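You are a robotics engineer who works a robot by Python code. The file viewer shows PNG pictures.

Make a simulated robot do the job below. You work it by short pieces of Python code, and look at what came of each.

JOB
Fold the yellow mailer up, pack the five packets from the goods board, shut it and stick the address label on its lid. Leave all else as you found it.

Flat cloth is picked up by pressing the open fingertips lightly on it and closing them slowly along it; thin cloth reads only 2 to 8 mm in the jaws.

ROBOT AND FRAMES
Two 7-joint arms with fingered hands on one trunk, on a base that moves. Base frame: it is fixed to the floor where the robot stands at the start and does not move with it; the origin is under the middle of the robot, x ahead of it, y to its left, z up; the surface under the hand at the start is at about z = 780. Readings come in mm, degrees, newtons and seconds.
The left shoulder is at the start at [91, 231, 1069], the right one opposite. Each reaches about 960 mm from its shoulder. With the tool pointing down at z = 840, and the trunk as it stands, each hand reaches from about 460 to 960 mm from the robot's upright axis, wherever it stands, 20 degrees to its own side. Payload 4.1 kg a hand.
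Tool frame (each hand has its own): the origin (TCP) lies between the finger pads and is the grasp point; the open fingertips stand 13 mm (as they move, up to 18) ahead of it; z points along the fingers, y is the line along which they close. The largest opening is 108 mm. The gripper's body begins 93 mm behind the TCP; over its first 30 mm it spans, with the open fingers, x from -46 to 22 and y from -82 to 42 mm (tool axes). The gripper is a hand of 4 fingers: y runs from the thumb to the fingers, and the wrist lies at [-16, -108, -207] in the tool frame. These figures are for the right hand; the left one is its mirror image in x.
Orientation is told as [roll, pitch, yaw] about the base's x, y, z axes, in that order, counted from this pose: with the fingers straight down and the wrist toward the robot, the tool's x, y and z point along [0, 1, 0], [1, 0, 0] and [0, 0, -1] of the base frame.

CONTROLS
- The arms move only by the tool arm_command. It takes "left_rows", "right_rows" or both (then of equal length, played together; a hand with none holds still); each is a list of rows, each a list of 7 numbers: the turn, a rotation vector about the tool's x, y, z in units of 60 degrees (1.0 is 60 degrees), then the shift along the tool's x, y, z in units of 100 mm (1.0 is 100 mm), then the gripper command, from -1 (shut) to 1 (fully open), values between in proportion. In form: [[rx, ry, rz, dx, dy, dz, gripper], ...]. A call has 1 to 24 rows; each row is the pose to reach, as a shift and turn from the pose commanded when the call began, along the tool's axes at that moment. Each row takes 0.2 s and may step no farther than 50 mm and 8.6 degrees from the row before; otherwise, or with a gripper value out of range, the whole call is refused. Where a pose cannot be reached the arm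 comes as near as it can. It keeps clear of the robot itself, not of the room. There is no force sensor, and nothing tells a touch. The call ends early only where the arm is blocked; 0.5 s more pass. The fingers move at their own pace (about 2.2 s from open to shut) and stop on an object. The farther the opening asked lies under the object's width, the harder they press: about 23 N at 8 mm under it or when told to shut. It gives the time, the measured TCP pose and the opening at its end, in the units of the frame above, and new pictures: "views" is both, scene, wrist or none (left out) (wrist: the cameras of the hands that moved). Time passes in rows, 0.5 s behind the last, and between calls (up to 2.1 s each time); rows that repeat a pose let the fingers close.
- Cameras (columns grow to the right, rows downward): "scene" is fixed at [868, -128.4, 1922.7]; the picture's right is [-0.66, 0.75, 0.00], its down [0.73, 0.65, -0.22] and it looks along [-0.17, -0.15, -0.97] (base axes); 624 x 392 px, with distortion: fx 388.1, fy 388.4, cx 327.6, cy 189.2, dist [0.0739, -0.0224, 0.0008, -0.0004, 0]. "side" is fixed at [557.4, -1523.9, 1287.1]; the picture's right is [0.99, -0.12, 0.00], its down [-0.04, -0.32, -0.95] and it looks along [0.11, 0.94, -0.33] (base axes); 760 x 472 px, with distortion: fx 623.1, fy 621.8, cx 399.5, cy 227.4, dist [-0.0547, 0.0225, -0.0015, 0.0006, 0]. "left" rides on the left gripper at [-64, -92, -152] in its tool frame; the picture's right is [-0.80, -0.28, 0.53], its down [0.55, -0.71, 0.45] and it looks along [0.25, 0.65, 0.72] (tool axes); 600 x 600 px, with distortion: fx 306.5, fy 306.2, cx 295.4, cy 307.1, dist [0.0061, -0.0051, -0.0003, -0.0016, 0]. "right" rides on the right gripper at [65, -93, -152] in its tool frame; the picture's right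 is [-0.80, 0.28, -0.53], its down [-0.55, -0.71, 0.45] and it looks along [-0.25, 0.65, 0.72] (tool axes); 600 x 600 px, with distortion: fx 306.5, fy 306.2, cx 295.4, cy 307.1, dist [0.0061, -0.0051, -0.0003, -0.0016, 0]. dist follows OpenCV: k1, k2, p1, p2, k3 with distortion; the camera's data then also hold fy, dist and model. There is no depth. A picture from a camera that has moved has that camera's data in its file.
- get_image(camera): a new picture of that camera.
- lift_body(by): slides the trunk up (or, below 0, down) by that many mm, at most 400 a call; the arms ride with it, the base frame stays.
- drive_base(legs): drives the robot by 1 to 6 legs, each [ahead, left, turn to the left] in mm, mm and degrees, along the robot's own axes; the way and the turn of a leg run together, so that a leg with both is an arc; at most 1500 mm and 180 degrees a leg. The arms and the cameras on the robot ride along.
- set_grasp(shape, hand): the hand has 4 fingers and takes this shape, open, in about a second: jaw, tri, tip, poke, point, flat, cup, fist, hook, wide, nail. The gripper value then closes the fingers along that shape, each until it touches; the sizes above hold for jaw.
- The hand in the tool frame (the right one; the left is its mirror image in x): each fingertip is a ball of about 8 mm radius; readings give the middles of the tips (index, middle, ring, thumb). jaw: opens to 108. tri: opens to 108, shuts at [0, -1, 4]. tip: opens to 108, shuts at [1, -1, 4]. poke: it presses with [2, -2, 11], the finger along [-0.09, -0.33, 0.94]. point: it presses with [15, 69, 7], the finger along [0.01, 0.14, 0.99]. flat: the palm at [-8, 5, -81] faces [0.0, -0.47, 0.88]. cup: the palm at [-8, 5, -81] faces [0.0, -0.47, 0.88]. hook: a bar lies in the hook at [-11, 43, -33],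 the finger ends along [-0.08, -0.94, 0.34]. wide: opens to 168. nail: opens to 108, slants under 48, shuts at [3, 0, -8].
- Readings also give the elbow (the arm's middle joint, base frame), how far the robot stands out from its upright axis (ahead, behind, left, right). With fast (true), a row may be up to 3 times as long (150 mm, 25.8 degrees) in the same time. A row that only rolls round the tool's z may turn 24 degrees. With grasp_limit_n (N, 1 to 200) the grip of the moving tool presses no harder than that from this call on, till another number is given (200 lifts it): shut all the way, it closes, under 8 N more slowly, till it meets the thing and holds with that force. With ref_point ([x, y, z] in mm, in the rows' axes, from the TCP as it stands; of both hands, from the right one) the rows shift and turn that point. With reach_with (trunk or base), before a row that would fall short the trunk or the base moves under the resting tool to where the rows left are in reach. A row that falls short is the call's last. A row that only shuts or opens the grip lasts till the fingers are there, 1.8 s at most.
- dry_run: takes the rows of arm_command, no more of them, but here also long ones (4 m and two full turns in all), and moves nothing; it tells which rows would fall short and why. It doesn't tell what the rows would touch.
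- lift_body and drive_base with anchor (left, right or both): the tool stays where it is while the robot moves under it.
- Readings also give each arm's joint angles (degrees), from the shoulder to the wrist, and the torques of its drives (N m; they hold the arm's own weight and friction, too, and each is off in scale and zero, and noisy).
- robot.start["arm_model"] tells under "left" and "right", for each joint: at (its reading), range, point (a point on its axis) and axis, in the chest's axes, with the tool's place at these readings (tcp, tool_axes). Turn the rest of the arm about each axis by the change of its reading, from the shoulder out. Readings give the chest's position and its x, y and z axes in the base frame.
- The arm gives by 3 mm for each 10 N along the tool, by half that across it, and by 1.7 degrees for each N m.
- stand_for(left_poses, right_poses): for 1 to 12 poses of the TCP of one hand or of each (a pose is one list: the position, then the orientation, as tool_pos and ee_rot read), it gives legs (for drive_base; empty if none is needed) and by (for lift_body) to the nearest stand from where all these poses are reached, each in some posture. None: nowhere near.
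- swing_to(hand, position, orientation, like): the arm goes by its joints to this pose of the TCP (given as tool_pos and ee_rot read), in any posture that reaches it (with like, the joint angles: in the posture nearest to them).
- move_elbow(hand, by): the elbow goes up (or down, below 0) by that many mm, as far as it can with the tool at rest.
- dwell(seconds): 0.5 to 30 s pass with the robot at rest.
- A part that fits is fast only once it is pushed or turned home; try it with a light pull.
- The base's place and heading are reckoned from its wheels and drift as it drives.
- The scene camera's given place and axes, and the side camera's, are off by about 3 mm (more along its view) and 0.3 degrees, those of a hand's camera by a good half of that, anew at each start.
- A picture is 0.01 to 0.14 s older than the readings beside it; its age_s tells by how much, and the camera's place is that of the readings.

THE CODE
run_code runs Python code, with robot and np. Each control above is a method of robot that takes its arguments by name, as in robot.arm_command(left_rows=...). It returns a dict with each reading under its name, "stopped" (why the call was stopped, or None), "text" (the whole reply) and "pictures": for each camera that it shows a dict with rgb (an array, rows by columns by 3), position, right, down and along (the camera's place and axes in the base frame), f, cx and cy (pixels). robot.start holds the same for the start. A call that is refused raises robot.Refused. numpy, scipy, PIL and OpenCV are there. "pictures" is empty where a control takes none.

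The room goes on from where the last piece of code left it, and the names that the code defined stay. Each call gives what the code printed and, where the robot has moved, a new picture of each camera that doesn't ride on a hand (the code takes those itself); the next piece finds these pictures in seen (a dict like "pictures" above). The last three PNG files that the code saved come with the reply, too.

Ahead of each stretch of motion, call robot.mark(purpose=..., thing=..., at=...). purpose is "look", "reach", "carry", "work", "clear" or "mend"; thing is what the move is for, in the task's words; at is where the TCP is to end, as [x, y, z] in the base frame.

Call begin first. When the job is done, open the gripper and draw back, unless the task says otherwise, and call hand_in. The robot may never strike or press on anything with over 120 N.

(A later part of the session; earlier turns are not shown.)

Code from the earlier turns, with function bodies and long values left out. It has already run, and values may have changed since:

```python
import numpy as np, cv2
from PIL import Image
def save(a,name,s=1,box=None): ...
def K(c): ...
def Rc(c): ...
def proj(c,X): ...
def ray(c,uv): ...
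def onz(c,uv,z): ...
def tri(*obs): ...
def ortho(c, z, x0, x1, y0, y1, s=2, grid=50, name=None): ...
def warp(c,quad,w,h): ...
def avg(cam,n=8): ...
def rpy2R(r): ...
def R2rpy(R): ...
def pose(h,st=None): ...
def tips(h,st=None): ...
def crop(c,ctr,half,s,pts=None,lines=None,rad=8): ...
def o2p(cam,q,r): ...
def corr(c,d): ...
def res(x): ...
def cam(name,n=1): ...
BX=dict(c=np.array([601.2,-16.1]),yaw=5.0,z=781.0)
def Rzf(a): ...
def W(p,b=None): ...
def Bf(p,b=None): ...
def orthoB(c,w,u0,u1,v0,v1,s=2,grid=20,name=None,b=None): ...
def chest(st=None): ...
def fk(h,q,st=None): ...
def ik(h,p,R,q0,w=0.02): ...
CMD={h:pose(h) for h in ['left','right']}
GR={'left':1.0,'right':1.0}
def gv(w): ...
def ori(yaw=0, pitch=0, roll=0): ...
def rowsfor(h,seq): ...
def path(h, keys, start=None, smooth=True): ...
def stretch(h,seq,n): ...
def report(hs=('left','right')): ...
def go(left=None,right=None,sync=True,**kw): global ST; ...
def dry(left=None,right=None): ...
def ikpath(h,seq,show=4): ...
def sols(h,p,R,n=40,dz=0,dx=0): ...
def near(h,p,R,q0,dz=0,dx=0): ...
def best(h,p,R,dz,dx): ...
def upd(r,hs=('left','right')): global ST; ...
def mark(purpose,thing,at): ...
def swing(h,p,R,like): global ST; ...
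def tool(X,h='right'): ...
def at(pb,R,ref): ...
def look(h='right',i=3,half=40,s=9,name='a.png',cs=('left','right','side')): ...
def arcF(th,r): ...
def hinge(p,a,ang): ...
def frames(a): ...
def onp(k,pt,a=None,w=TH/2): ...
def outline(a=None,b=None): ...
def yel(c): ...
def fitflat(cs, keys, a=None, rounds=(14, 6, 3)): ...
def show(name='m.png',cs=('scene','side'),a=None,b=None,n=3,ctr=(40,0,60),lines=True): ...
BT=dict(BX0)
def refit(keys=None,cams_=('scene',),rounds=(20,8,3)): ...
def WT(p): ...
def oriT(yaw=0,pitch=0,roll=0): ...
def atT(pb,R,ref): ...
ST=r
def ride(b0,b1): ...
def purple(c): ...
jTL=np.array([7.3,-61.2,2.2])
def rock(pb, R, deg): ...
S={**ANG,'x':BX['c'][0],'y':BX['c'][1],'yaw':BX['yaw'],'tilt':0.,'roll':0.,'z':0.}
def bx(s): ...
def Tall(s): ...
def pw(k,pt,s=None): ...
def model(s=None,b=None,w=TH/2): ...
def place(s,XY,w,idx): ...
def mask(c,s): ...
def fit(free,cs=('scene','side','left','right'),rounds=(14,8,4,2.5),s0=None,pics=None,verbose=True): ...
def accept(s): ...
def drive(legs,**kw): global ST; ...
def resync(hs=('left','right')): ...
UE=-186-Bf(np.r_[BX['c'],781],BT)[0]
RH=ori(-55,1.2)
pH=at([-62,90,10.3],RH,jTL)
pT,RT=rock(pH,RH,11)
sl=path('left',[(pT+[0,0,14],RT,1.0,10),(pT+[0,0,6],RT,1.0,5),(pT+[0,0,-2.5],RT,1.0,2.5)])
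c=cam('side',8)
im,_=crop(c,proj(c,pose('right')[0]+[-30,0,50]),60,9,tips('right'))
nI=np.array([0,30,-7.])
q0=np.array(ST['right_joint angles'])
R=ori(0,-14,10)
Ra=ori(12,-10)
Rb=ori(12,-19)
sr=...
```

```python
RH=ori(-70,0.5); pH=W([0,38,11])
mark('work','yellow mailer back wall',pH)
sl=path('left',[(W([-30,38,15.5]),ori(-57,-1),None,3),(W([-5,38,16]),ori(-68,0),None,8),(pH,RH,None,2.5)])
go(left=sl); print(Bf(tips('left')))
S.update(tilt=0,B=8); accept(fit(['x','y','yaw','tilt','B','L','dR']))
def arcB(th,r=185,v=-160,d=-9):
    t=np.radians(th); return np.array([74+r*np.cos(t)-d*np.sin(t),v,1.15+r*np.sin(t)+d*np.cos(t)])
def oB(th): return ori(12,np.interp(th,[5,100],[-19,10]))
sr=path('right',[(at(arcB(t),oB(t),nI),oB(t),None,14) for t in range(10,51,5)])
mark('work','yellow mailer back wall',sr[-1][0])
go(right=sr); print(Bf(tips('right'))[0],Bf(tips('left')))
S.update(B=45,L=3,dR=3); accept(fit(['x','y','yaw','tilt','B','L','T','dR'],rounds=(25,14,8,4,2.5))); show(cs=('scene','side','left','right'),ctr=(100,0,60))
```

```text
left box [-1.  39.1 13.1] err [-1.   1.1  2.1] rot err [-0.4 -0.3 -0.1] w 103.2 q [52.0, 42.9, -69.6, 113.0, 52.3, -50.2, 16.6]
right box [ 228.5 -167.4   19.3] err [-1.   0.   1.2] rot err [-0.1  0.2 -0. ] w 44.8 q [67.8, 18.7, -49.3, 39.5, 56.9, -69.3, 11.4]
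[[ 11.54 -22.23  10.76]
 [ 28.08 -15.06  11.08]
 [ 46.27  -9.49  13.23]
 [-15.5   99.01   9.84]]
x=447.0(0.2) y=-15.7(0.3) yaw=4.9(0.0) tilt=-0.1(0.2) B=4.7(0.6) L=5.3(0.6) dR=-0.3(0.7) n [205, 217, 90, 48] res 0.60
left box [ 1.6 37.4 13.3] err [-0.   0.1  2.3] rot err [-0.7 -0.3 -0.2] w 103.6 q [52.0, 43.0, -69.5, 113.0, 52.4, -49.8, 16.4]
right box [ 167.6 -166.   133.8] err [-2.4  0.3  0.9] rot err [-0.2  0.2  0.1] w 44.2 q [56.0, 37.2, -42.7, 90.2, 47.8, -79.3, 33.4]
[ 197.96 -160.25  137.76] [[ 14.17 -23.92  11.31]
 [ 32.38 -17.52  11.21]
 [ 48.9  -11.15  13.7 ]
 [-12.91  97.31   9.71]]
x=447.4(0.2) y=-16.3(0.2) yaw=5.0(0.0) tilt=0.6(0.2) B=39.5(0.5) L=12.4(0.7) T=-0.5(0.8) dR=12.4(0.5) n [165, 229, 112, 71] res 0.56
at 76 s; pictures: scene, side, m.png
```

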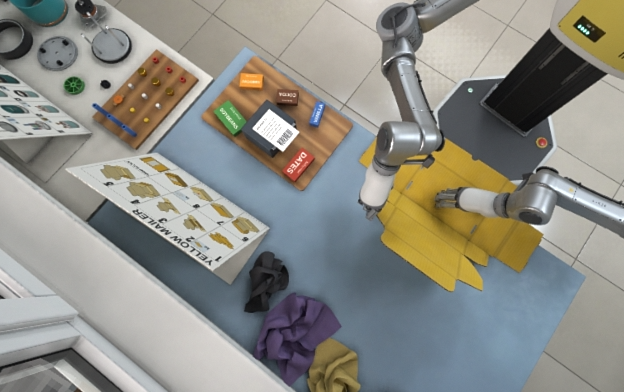

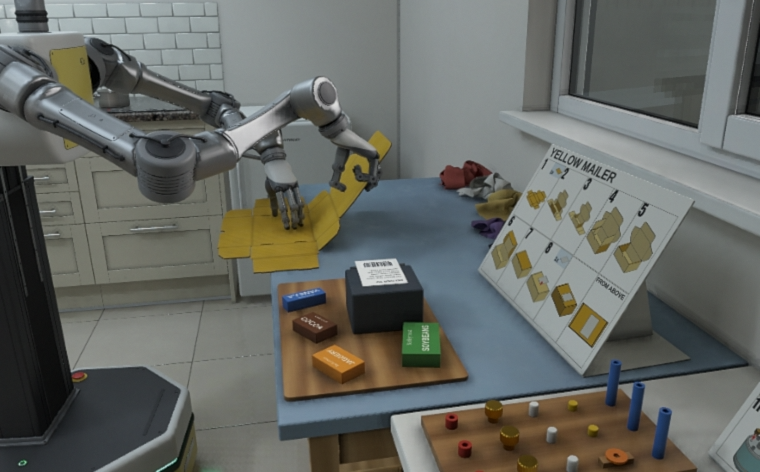

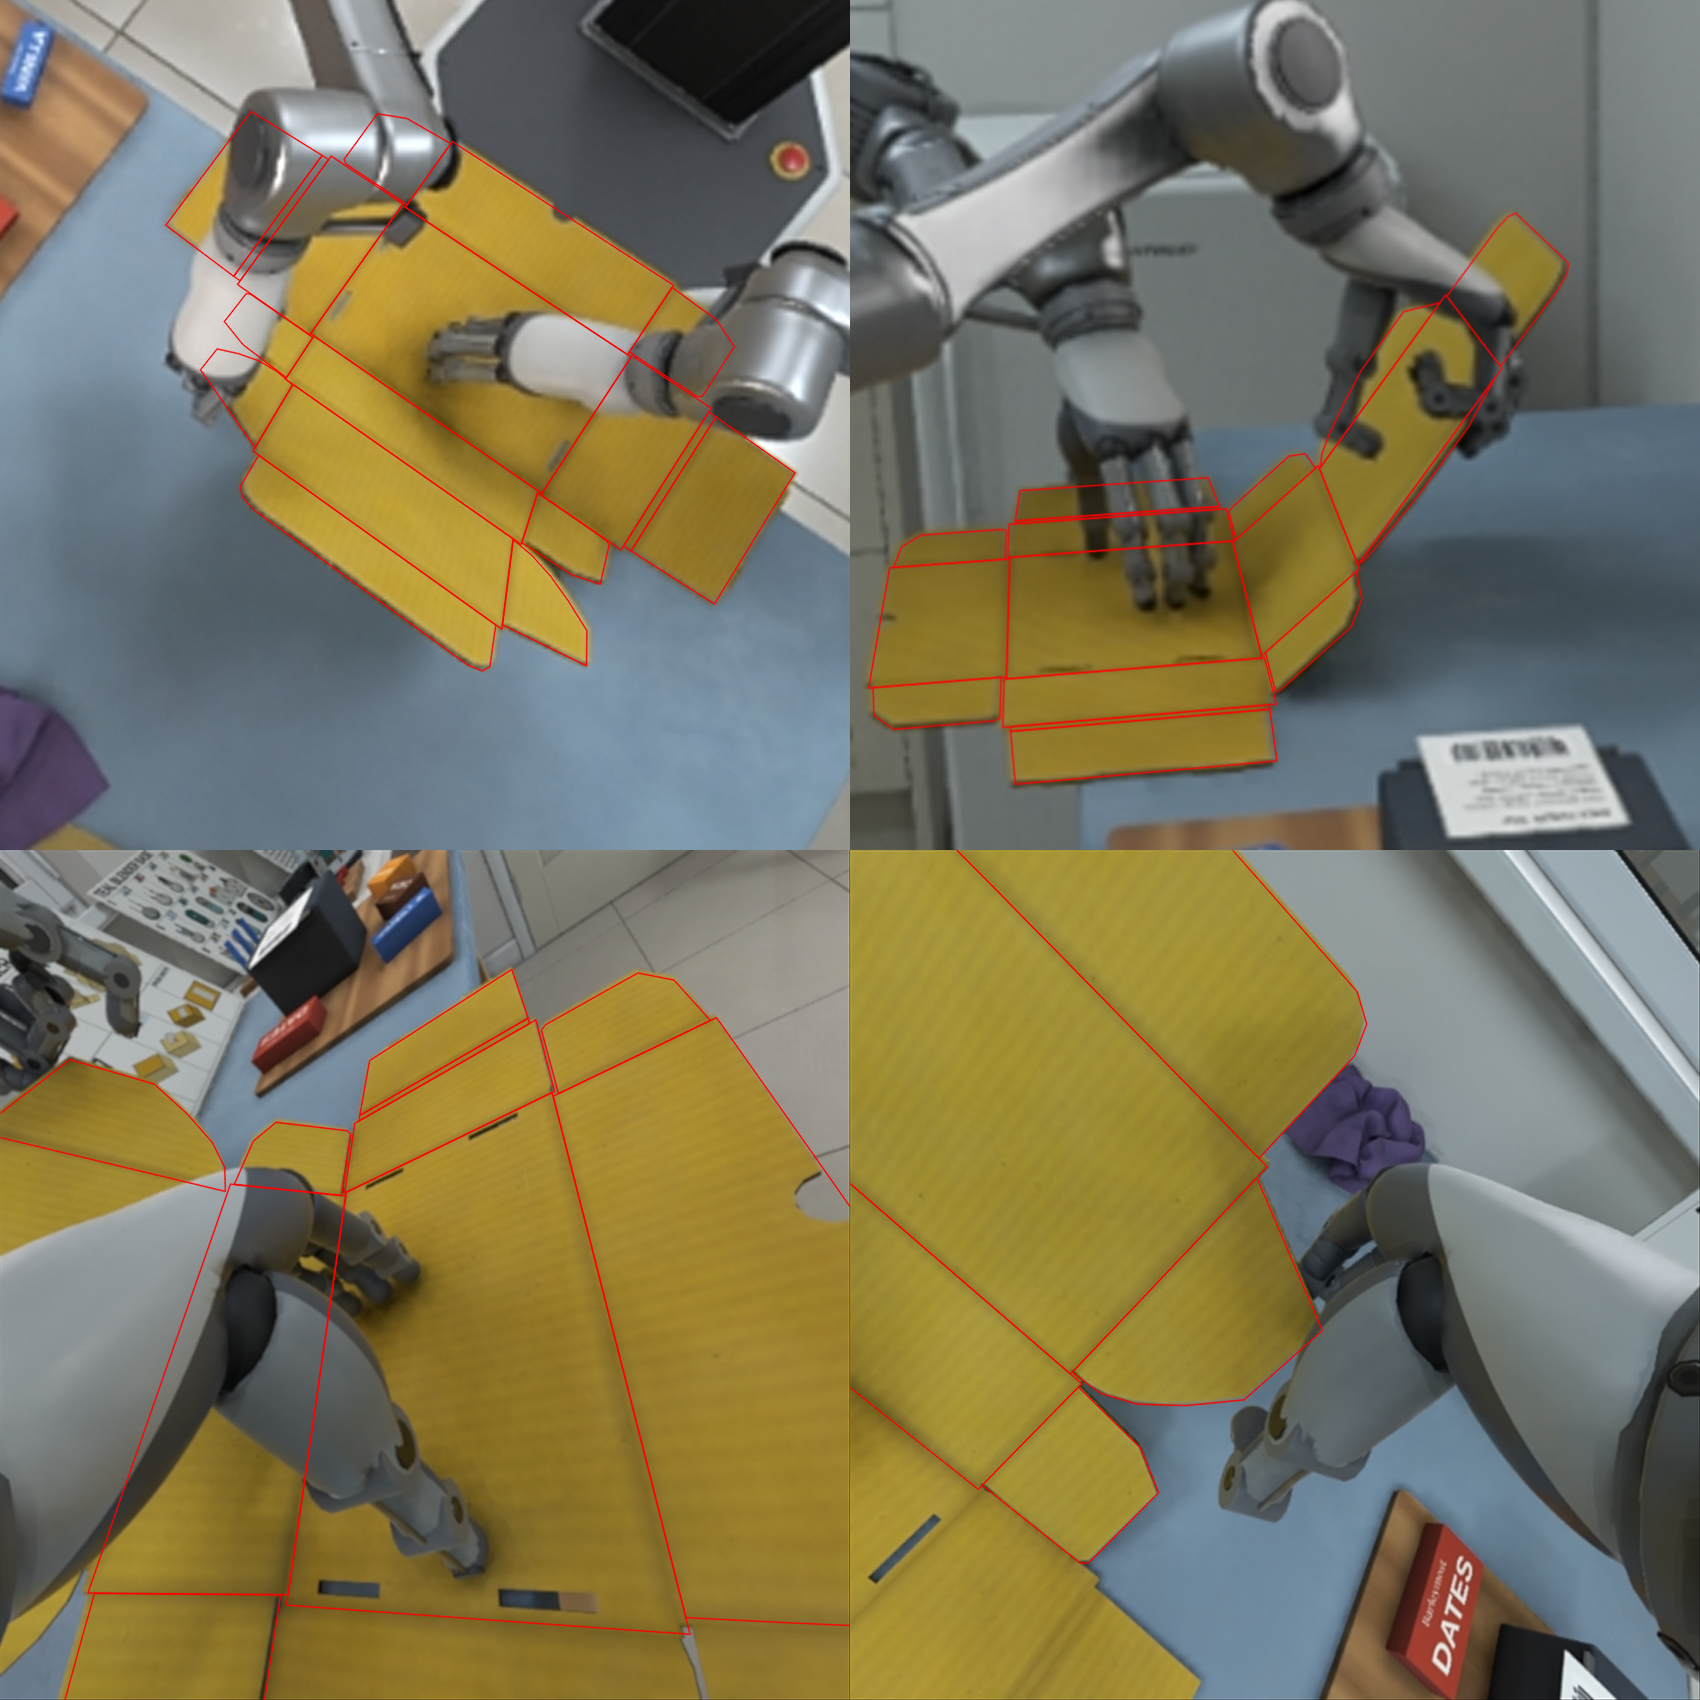

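```python
def inpanel(k,X,s=None): return (np.linalg.inv(Tall(s or S)[k])@np.r_[X,1])[:3]
print(inpanel('dR',tips('right')[0]))
mL=np.array([1,62,4.5]); RH=ori(-25,-0.8)
sl=path('left',[(at([19,-22,6.2],ori(-48,-0.5),mL),ori(-48,-0.5),None,12),(at([15,-25,6.0],RH,mL),RH,None,12)])
ikpath('left',sl,2)
def rB(B,L=13,d=13,pt=(254,-159,-6.5)):
    R=ori(12,np.interp(B,[40,110],[-5,12])); return pw('dR',pt,{**S,'B':B,'L':L,'dR':d,'tilt':0})-R@nI,R
sr=path('right',[(*rB(B),None,15) for B in range(45,91,5)]); ikpath('right',sr,3)
mark('work','yellow mailer back wall',sr[-1][0])
go(left=sl); print(Bf(tips('left')))
go(right=sr)
S.update(B=90,L=13,dR=13); accept(fit(['x','y','yaw','tilt','B','L','T','dR'],rounds=(25,14,8,4,2.5))); print(inpanel('dR',tips('right')[0])); show(cs=('scene','side','left','right'),ctr=(50,0,80))
```

```text
[ 258.2  -159.45   -8.77]
0 [ 50.  40. -68. 114.  44. -56.  27.] err 0.0 elbow [245. 425. 999.]
2 [ 45.  35. -67. 117.  30. -68.  45.] err 0.0 elbow [232. 404. 963.]
4 [ 43.  29. -67. 118.  20. -80.  59.] err 0.0 elbow [225. 369. 933.]
5 [ 42.  26. -67. 117.  16. -87.  65.] err 0.0 elbow [222. 349. 921.]
0 [ 54.  38. -42.  93.  47. -79.  34.] err 0.0 elbow [ 269. -404. 1033.]
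3 [ 50.  42. -40. 105.  45. -81.  39.] err 0.0 elbow [ 246. -432. 1025.]
6 [ 45.  45. -38. 116.  42. -83.  44.] err 0.0 elbow [ 221. -457. 1013.]
9 [ 40.  48. -37. 126.  37. -83.  47.] err 0.0 elbow [ 190. -478.  998.]
10 [ 37.  49. -36. 129.  35. -83.  48.] err 0.0 elbow [ 179. -484.  992.]
left box [-40.    1.   14.1] err [1.6 0.7 2.7] rot err [-0.3 -0.9 -0.1] w 104.3 q [41.2, 26.3, -66.8, 118.2, 14.6, -86.3, 65.4]
right box [ 166.7 -167.8  133.7] err [-2.3 -1.5  0.8] rot err [-0.1  0.2  0. ] w 45.2 q [56.1, 37.2, -42.6, 90.2, 47.9, -79.4, 33.4]
[[ 12.21 -33.57  10.92]
 [ 21.33 -17.19   9.62]
 [ 27.83  -0.03  13.32]
 [-92.57  33.18  11.69]]
left box [-41.6   0.6  13.9] err [-0.1  0.4  2.5] rot err [-0.2 -1.  -0.2] w 104.2 q [41.2, 26.3, -66.9, 118.0, 14.7, -86.3, 65.3]
right box [  17.9 -166.4  166.7] err [-0.7 -1.  -0.2] rot err [-0.2 -0.   0.1] w 44.2 q [38.0, 48.8, -37.0, 129.7, 35.0, -83.6, 48.8]
x=434.2(0.1) y=-12.9(0.2) yaw=2.0(0.0) tilt=0.2(0.1) B=89.0(0.2) L=4.1(0.6) T=8.3(1.9) dR=12.5(1.0) n [220, 306, 70, 66] res 0.46
[ 250.33 -160.57   -9.84]
at 81 s; pictures: scene, side, m.png
```

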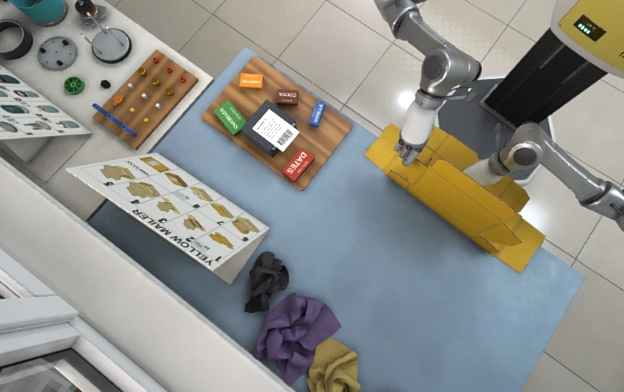

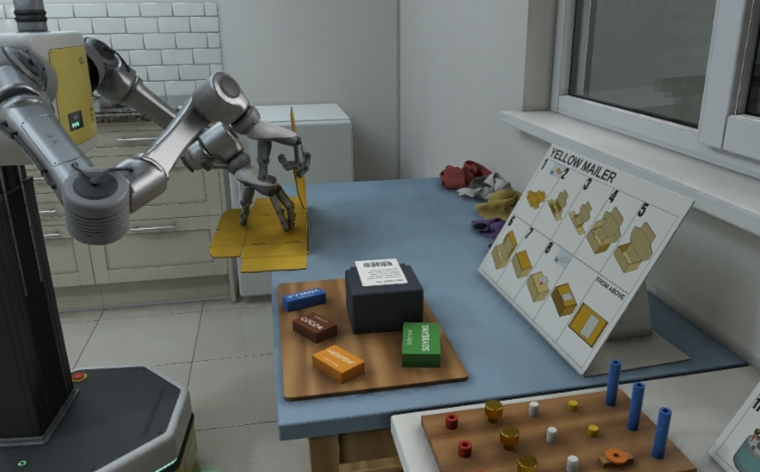

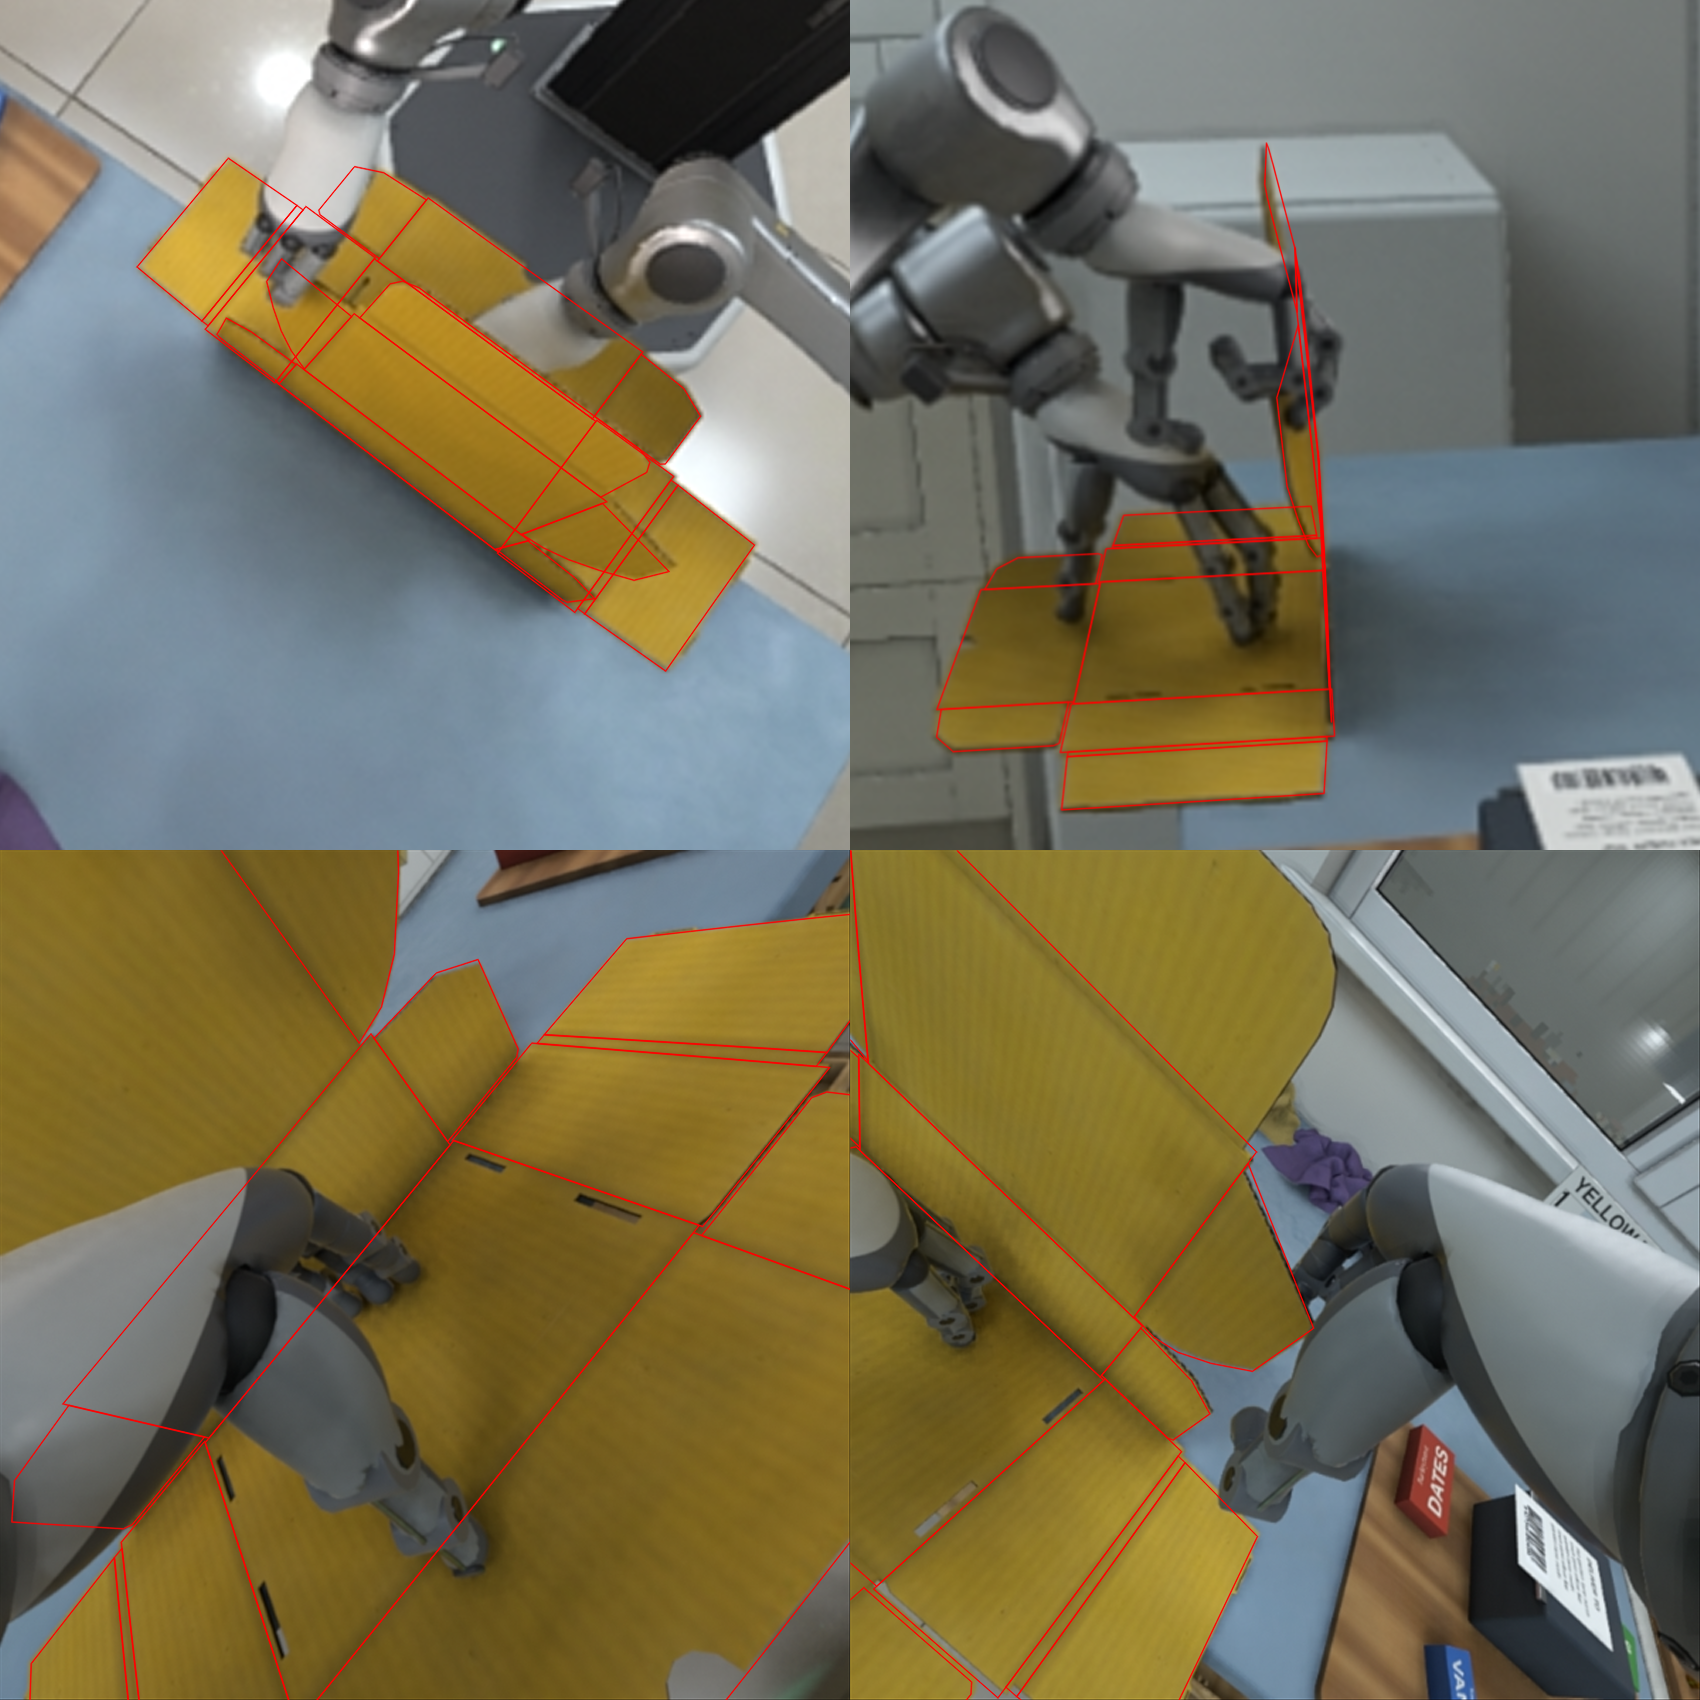

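```python
S['T']=0; accept(fit(['x','y','yaw','B','L','dR','dL'])); UE=-186-Bf(np.r_[BX['c'],781],BT)[0]; print(UE)
S['tilt']=0
p,R=CMD['left']; mark('work','yellow mailer back wall',rB(108,8,12)[0])
go(left=path('left',[(p+[0,0,-4],R,None,2)])); print(Bf(tips('left')))
sr=path('right',[(*rB(B,8,12.5,(251,-159,-8.5)),None,9) for B in range(93,109,5)]); ikpath('right',sr,3)
go(right=sr)
S.update(B=108,L=8); accept(fit(['x','y','yaw','tilt','B','L','dR','dL'],rounds=(25,14,8,4,2.5))); print(inpanel('dR',tips('right')[0])); show(cs=('side','right'),ctr=(50,0,80))
```

```text
x=434.2(0.1) y=-12.8(0.2) yaw=2.0(0.0) B=88.9(0.2) L=4.4(0.5) dR=12.4(1.0) dL=5.6(10.0) n [220, 307, 70, 63] res 0.44
-19.96373055197762
left box [-28.   -6.6  12.7] err [ 0.5 -0.8  5.3] rot err [-0.7 -1.8 -0.2] w 104.3 q [40.8, 26.3, -67.3, 118.0, 13.3, -85.6, 65.5]
right box [  39.4 -168.8  166.8] err [-1.2 -0.8 -0.1] rot err [-0.2 -0.1  0.1] w 44.4 q [37.9, 48.7, -37.0, 129.6, 35.0, -83.5, 48.7]
[[ 25.96 -38.43  10.49]
 [ 33.14 -20.83   9.79]
 [ 39.78  -4.1   12.89]
 [-82.14  22.76   9.32]]
0 [ 37.  48. -37. 130.  33. -84.  50.] err 0.0 elbow [ 175. -485.  991.]
3 [ 34.  48. -37. 135.  28. -87.  53.] err 0.0 elbow [ 159. -486.  975.]
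6 [ 28.  46. -36. 139.  23. -88.  51.] err 0.0 elbow [ 135. -483.  949.]
7 [ 26.  45. -35. 140.  21. -88.  50.] err 0.0 elbow [ 125. -479.  939.]
left box [-27.2  -5.2  14.3] err [1.2 0.7 6.9] rot err [-0.5 -1.9 -0. ] w 104.3 q [40.8, 26.3, -67.3, 117.9, 13.2, -85.6, 65.5]
right box [ -24.8 -166.   151.2] err [-2.3 -0.4  0.5] rot err [ 0.1 -0.2 -0.1] w 44.6 q [28.5, 49.0, -39.1, 141.1, 21.3, -86.1, 55.4]
x=433.4(0.1) y=-12.2(0.3) yaw=2.1(0.0) tilt=0.8(0.1) B=108.8(0.4) L=8.4(0.6) dR=7.4(0.7) dL=2.1(0.8) n [226, 296, 58, 52] res 0.42
[ 252.48 -160.27   -6.58]
at 84 s; pictures: scene, side, m.png
```

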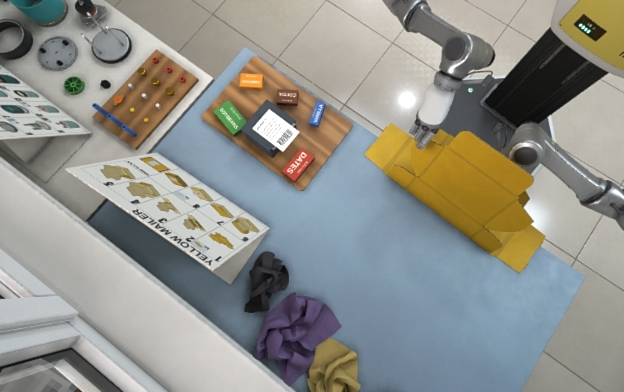

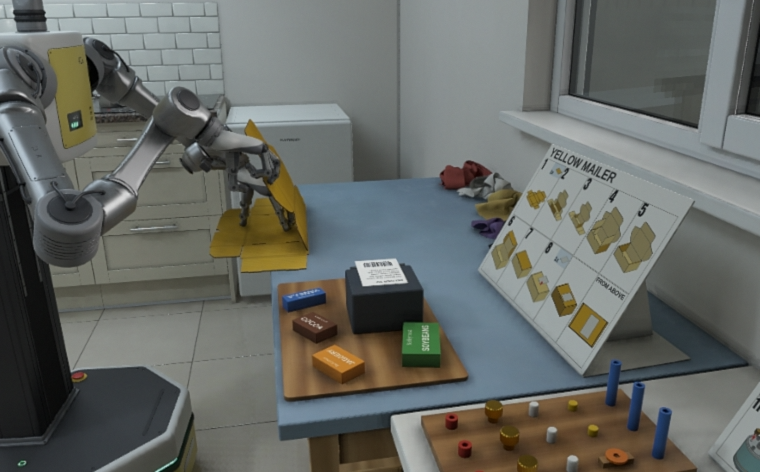

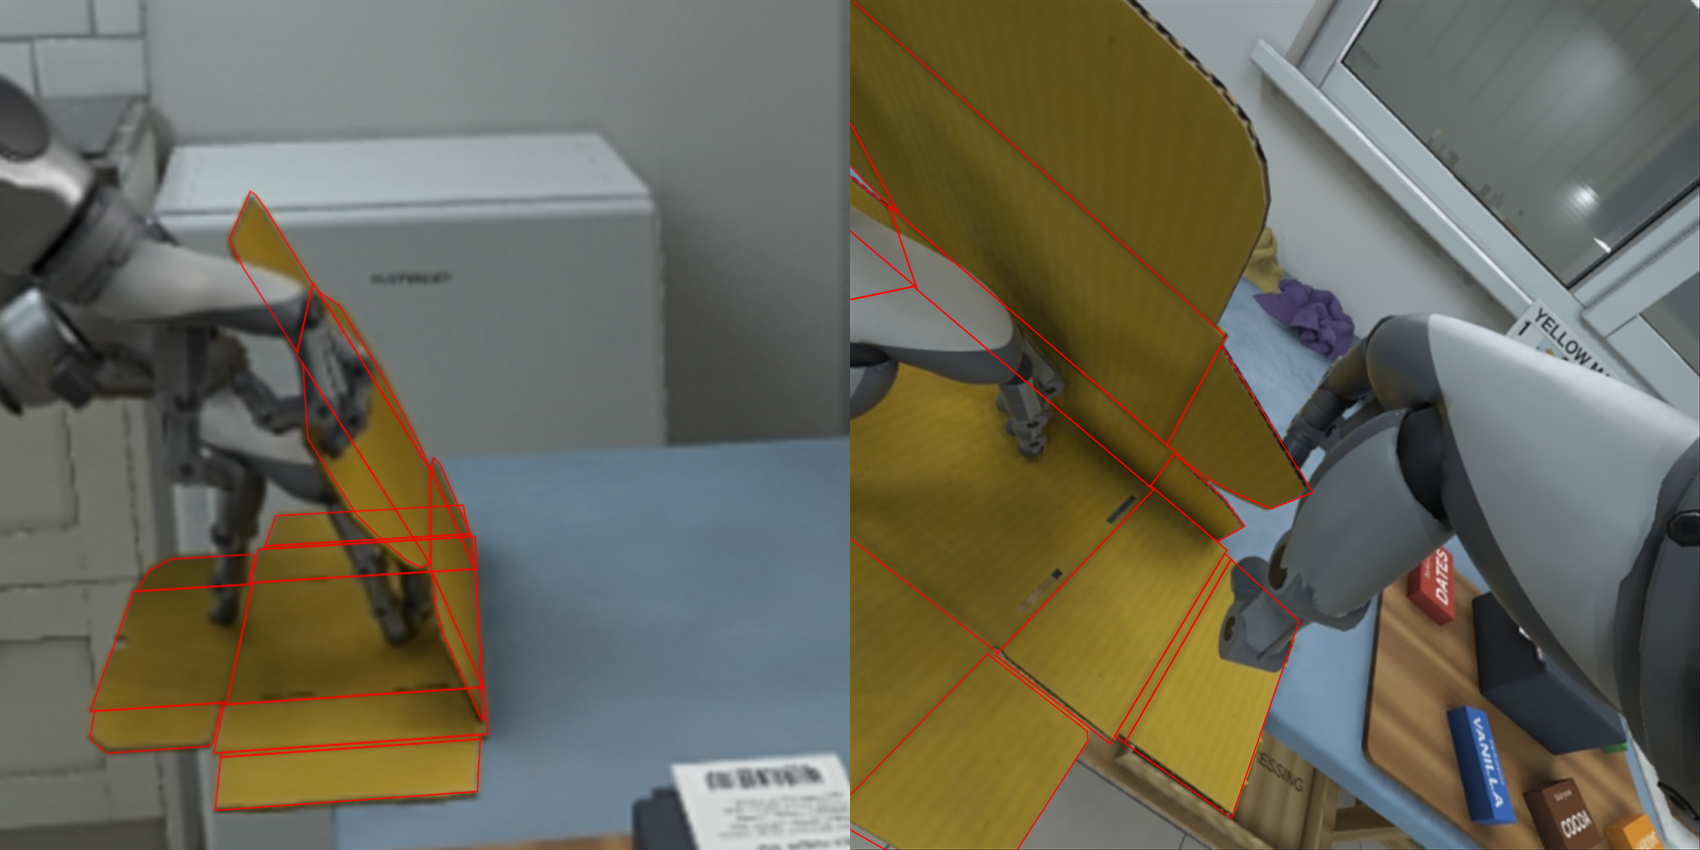

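```python
sr=path('right',[(*rB(B,4,4,(252,-160,-8.5)),None,16) for B in range(104,73,-6)])
mark('work','yellow mailer back wall',sr[-1][0])
go(right=sr)
S.update(B=88,L=0,dR=0,dL=0); accept(fit(['x','y','yaw','tilt','B','L','dR','dL'],rounds=(30,20,14,8,4,2.5))); print(inpanel('dR',tips('right')[0])); show(cs=('side','right'),ctr=(50,0,80))
```

```text
left box [-26.6  -5.9  14.4] err [1.  0.6 7. ] rot err [-0.6 -1.8 -0.1] w 104.3 q [40.8, 26.3, -67.2, 118.1, 13.3, -85.8, 65.5]
right box [  90.5 -168.3  165.5] err [-2.7 -1.7  1.5] rot err [0.2 0.  0.1] w 44.8 q [44.5, 45.1, -38.5, 118.3, 38.6, -84.2, 47.3]
x=434.2(0.1) y=-12.7(0.2) yaw=2.0(0.0) tilt=0.5(0.1) B=72.9(0.3) L=6.7(0.3) dR=4.9(0.5) dL=-3.9(0.8) n [288, 217, 61, 71] res 0.41
[ 252.79 -160.67   -7.27]
at 86 s; pictures: scene, side, m.png
```

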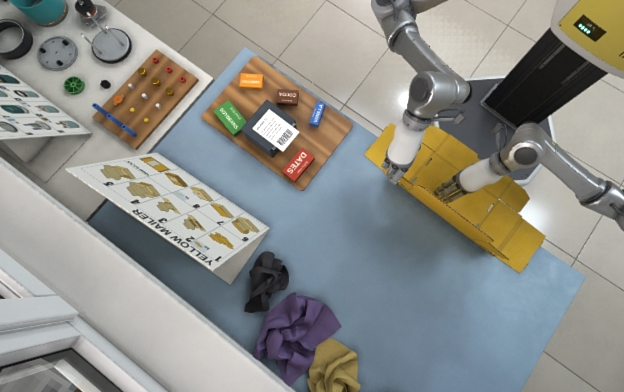

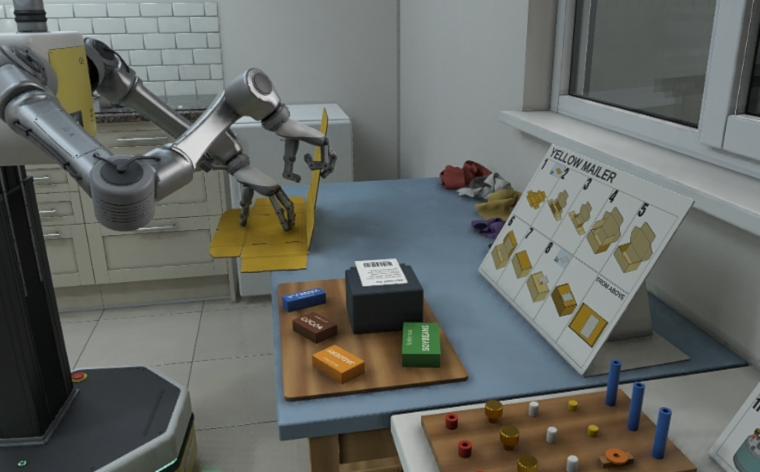

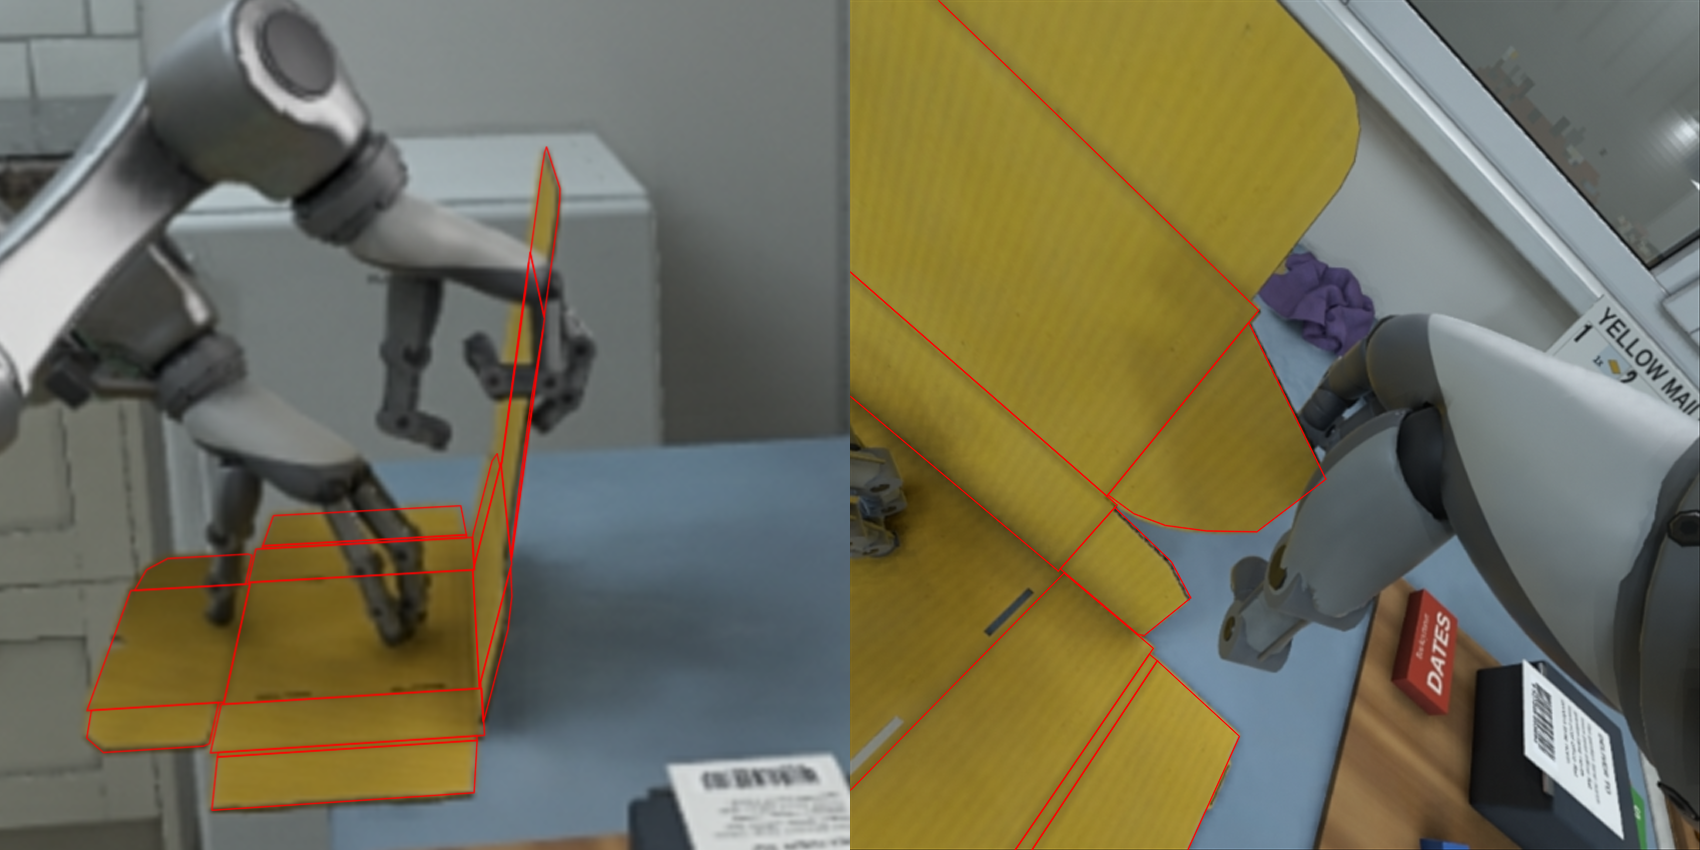

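```python
for Bt in (62,50,38):
    sr=path('right',[(*rB(B,4,4,(252,-160,-8.5)),None,16) for B in (Bt+6,Bt)])
    mark('work','yellow mailer back wall',sr[-1][0])
    go(right=sr)
    S.update(B=Bt+3); accept(fit(['x','y','yaw','tilt','B','L','dR'],rounds=(30,20,14,8,4,2.5))); g=inpanel('dR',tips('right')[0]); print(g)
    if g[2]<-12: break
show(cs=('side','right'),ctr=(50,0,80))
```

```text
left box [-27.3  -5.4  13.9] err [1.1 0.5 6.5] rot err [-0.5 -1.7 -0. ] w 103.8 q [40.9, 26.3, -67.2, 118.0, 13.4, -85.8, 65.5]
right box [ 126.1 -167.9  153.6] err [-1.3 -1.1  1.8] rot err [ 0.1 -0.1  0. ] w 45.0 q [48.1, 42.7, -39.7, 109.2, 41.1, -82.7, 43.7]
x=434.0(0.2) y=-12.6(0.2) yaw=2.1(0.1) tilt=0.1(0.2) B=60.9(0.5) L=7.5(0.6) dR=5.2(0.6) n [154, 221, 72, 71] res 0.57
[ 253.54 -160.99   -9.07]
left box [-26.7  -5.2  14.4] err [1.5 0.8 7. ] rot err [-0.6 -2.  -0.1] w 104.2 q [40.8, 26.3, -67.3, 118.1, 13.2, -85.8, 65.6]
right box [ 156.9 -169.6  135. ] err [-1.1 -2.8  2.3] rot err [ 0.  -0.2  0.1] w 45.5 q [51.1, 40.0, -41.4, 99.9, 43.1, -80.6, 39.7]
x=433.9(0.2) y=-12.8(0.2) yaw=2.1(0.1) tilt=0.6(0.2) B=50.1(0.6) L=5.2(0.6) dR=2.9(0.6) n [162, 205, 75, 69] res 0.50
[ 253.21 -162.52   -9.57]
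left box [-26.8  -5.3  13.8] err [1.3 0.5 6.4] rot err [-0.4 -1.8 -0. ] w 103.2 q [40.8, 26.3, -67.3, 118.1, 13.3, -85.9, 65.6]
right box [ 183.2 -168.5  111.1] err [-0.8 -1.7  3.8] rot err [ 0.  -0.1  0. ] w 45.5 q [53.3, 37.0, -43.0, 90.8, 44.3, -78.0, 36.1]
x=433.7(0.2) y=-12.9(0.2) yaw=2.1(0.0) tilt=0.4(0.2) B=39.6(0.5) L=3.0(0.5) dR=-0.1(0.6) n [169, 218, 98, 66] res 0.52
[ 254.77 -161.98   -6.57]
at 89 s; pictures: scene, side, m.png
```

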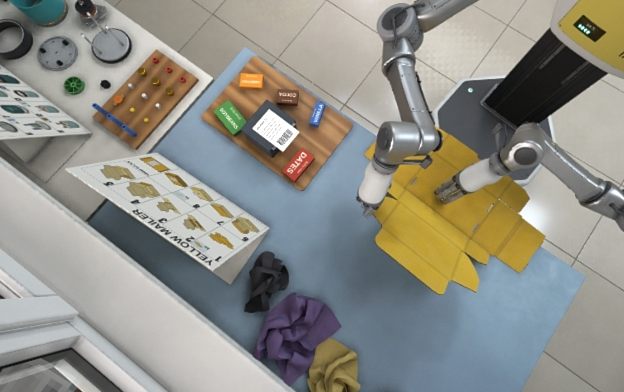

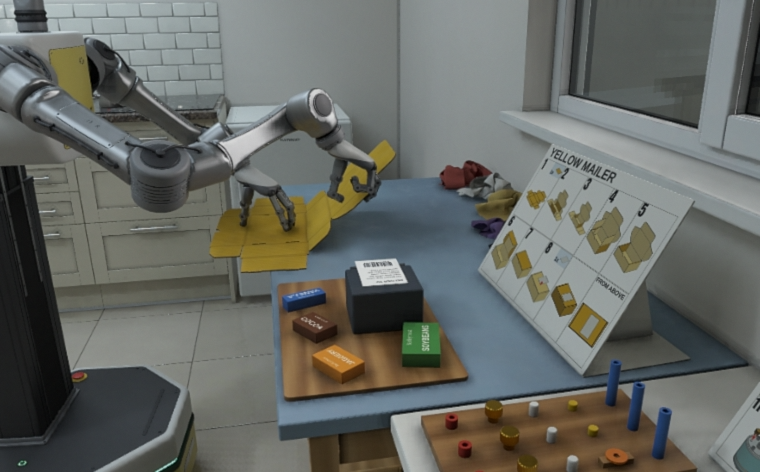

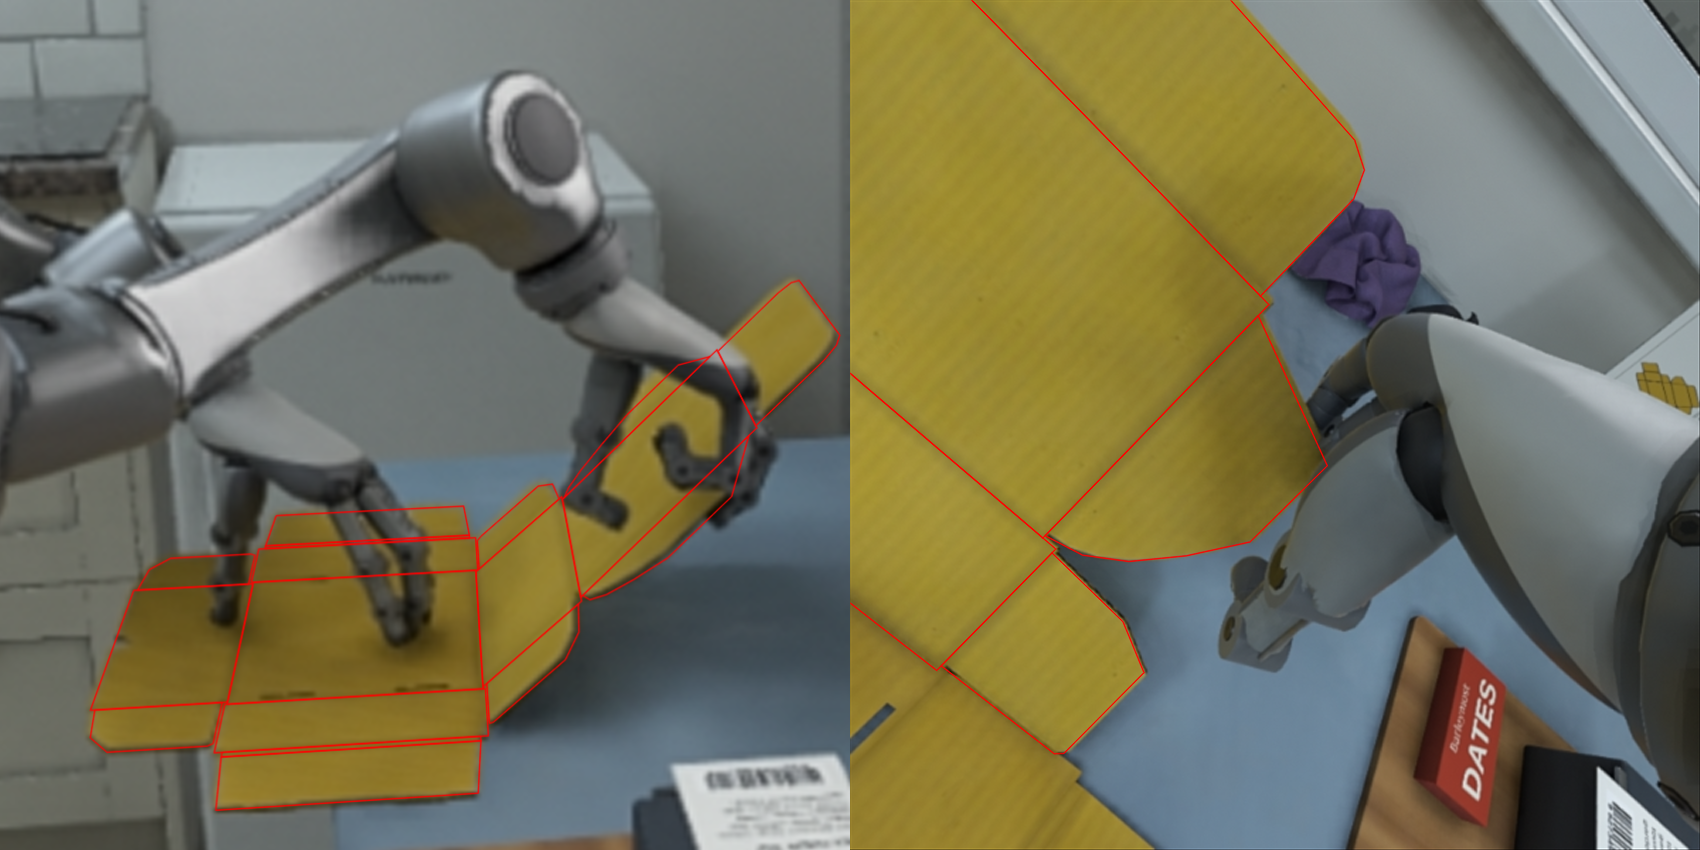

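```python
p,R=CMD['right']
sr=path('right',[(p+Rzf(2)@[12,-6,-10],R,None,8),(p+Rzf(2)@[14,-45,-8],R,None,18),(W([90,-235,120]),ori(25,5),None,35),(W([20,-190,110]),ori(35,12),None,35)])
RH=ori(-88,0.8)
p,R=CMD['left']
sl=path('left',[(p+[0,0,22],R,None,8),(W([60,45,60]),RH,None,20)])
print(len(sl),len(sr)); mark('clear','yellow mailer back wall',sr[-1][0])
# keep the left clear of the back wall, which leans back
sl=path('left',[(p+[0,0,22],R,None,8),(W([20,40,50]),RH,None,20)])
go(right=sr[:5]); go(left=sl,right=sr[5:])
accept(fit(['x','y','yaw','B','L','dR'],rounds=(30,20,14,8,4,2.5)))
for dx in (0,40,70):
    for nm,R,pb in [('under',ori(30,25),[-143,-70,-11]),('up',ori(30,5),[-83,-70,62]),('flat',ori(30,3),[-16,-70,13])]:
        q,e=ik('right',at(pb,R,[-1,-30,-9])+[dx,0,0],R,np.array(ST['right_joint angles'])); print(dx,nm,q.round(0),'%.1f'%e)
```

```text
12 10
left box [-27.   -5.3  14.4] err [1.  0.4 7. ] rot err [-0.5 -1.7 -0.1] w 104.2 q [40.8, 26.3, -67.2, 118.0, 13.3, -85.7, 65.5]
right box [ 172.7 -217.   105.1] err [-2.8 -0.4  1.5] rot err [ 0.  -0.3  0.3] w 44.3 q [49.2, 42.9, -41.1, 94.0, 47.1, -73.0, 30.9]
left box [19.2 40.7 49.4] err [-0.8  0.7 -0.6] rot err [-0.4 -0.   0. ] w 104.2 q [59.8, 44.8, -67.6, 108.5, 81.3, -50.8, -16.3]
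right box [  19.2 -191.7  109.8] err [-0.8 -1.7 -0.2] rot err [ 0.3  0.3 -0.1] w 44.3 q [25.3, 55.5, -33.0, 128.2, 44.4, -58.6, 24.7]
x=434.0(0.1) y=-13.5(0.2) yaw=2.2(0.0) B=38.6(0.5) L=-0.6(0.7) dR=-2.2(0.6) n [224, 243, 75, 124] res 0.53
0 under [ -6.  26. -44. 131.  -7. -49.  24.] 0.0
0 up [ 26.  35. -50. 133.  19. -82.  41.] 0.0
0 flat [ 30.  32. -50. 117.  22. -72.  36.] 0.0
40 under [ -1.  26. -43. 127.  -3. -49.  25.] 0.0
40 up [ 30.  35. -48. 127.  23. -78.  39.] 0.0
40 flat [ 34.  31. -49. 110.  26. -69.  33.] 0.0
70 under [  3.  26. -42. 124.  -0. -49.  25.] 0.0
70 up [ 33.  34. -48. 122.  25. -76.  37.] 0.0
70 flat [ 36.  31. -48. 105.  29. -67.  31.] 0.0
at 94 s; pictures: scene, side
```

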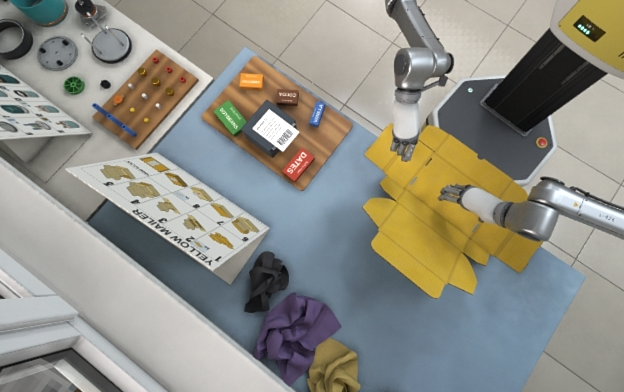

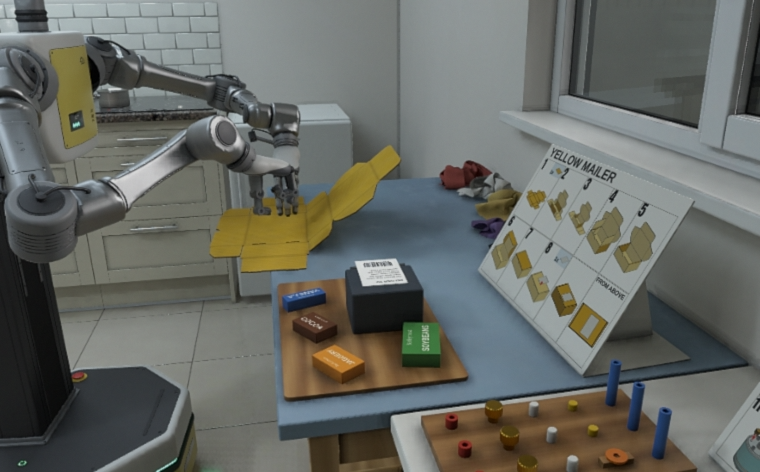

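```python
nTb=np.array([-1,-30,-9.])
Ru=ori(28,25)
sl=path('left',[(W([24,46,22]),RH,None,10),(W([24,46,7]),RH,None,4)])
sr=path('right',[(at([-120,-140,75],ori(30,18),nTb),ori(30,18),None,35),(at([-170,-100,30],Ru,nTb),Ru,None,25),(at([-170,-95,-12],Ru,nTb),Ru,None,12),(at([-143,-88,-12],Ru,nTb),Ru,None,7)])
ikpath('right',sr,4); mark('reach','yellow mailer front wall',sr[-1][0])
go(left=sl,right=sr,sync=False); print(Bf(tips('right')),Bf(tips('left')))
accept(fit(['x','y','yaw','B','F','tilt'])); show(cs=('side','right'),ctr=(-50,0,30))
```

```text
0 [ 21.  53. -34. 132.  36. -60.  28.] err 0.0 elbow [  88. -524.  961.]
4 [  5.  44. -44. 143.   3. -61.  38.] err 0.0 elbow [  -3. -486.  887.]
8 [ -3.  41. -53. 136. -18. -50.  45.] err 0.0 elbow [ -58. -470.  868.]
12 [ -1.  39. -53. 132. -19. -47.  46.] err 0.0 elbow [ -50. -462.  863.]
14 [  1.  39. -53. 130. -17. -47.  46.] err 0.0 elbow [ -37. -458.  861.]
left box [23.  49.  11.9] err [-1.   3.   4.9] rot err [-0.9 -0.7 -0.1] w 101.1 q [56.9, 43.6, -68.6, 105.0, 80.4, -48.5, -20.7]
right box [-118.3  -73.4   -7.2] err [-2.2 -0.8  0.3] rot err [ 0.1 -0.1 -0. ] w 44.3 q [-5.8, 31.1, -45.3, 131.9, -10.6, -47.7, 31.2]
[[ -97.47  -61.89   11.79]
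 [-136.12  -93.3    37.15]
 [-134.13 -112.62   43.55]
 [-146.67  -89.73  -11.37]] [[ 15.82 -13.21  10.24]
 [ 33.82 -12.58   9.03]
 [ 52.77 -11.88  13.03]
 [ 28.62 108.73   7.81]]
x=434.0(0.2) y=-12.6(0.2) yaw=2.0(0.0) B=39.3(0.2) F=0.1(0.5) tilt=-0.3(0.1) n [217, 228, 74, 140] res 0.49
at 99 s; pictures: scene, side, m.png
```

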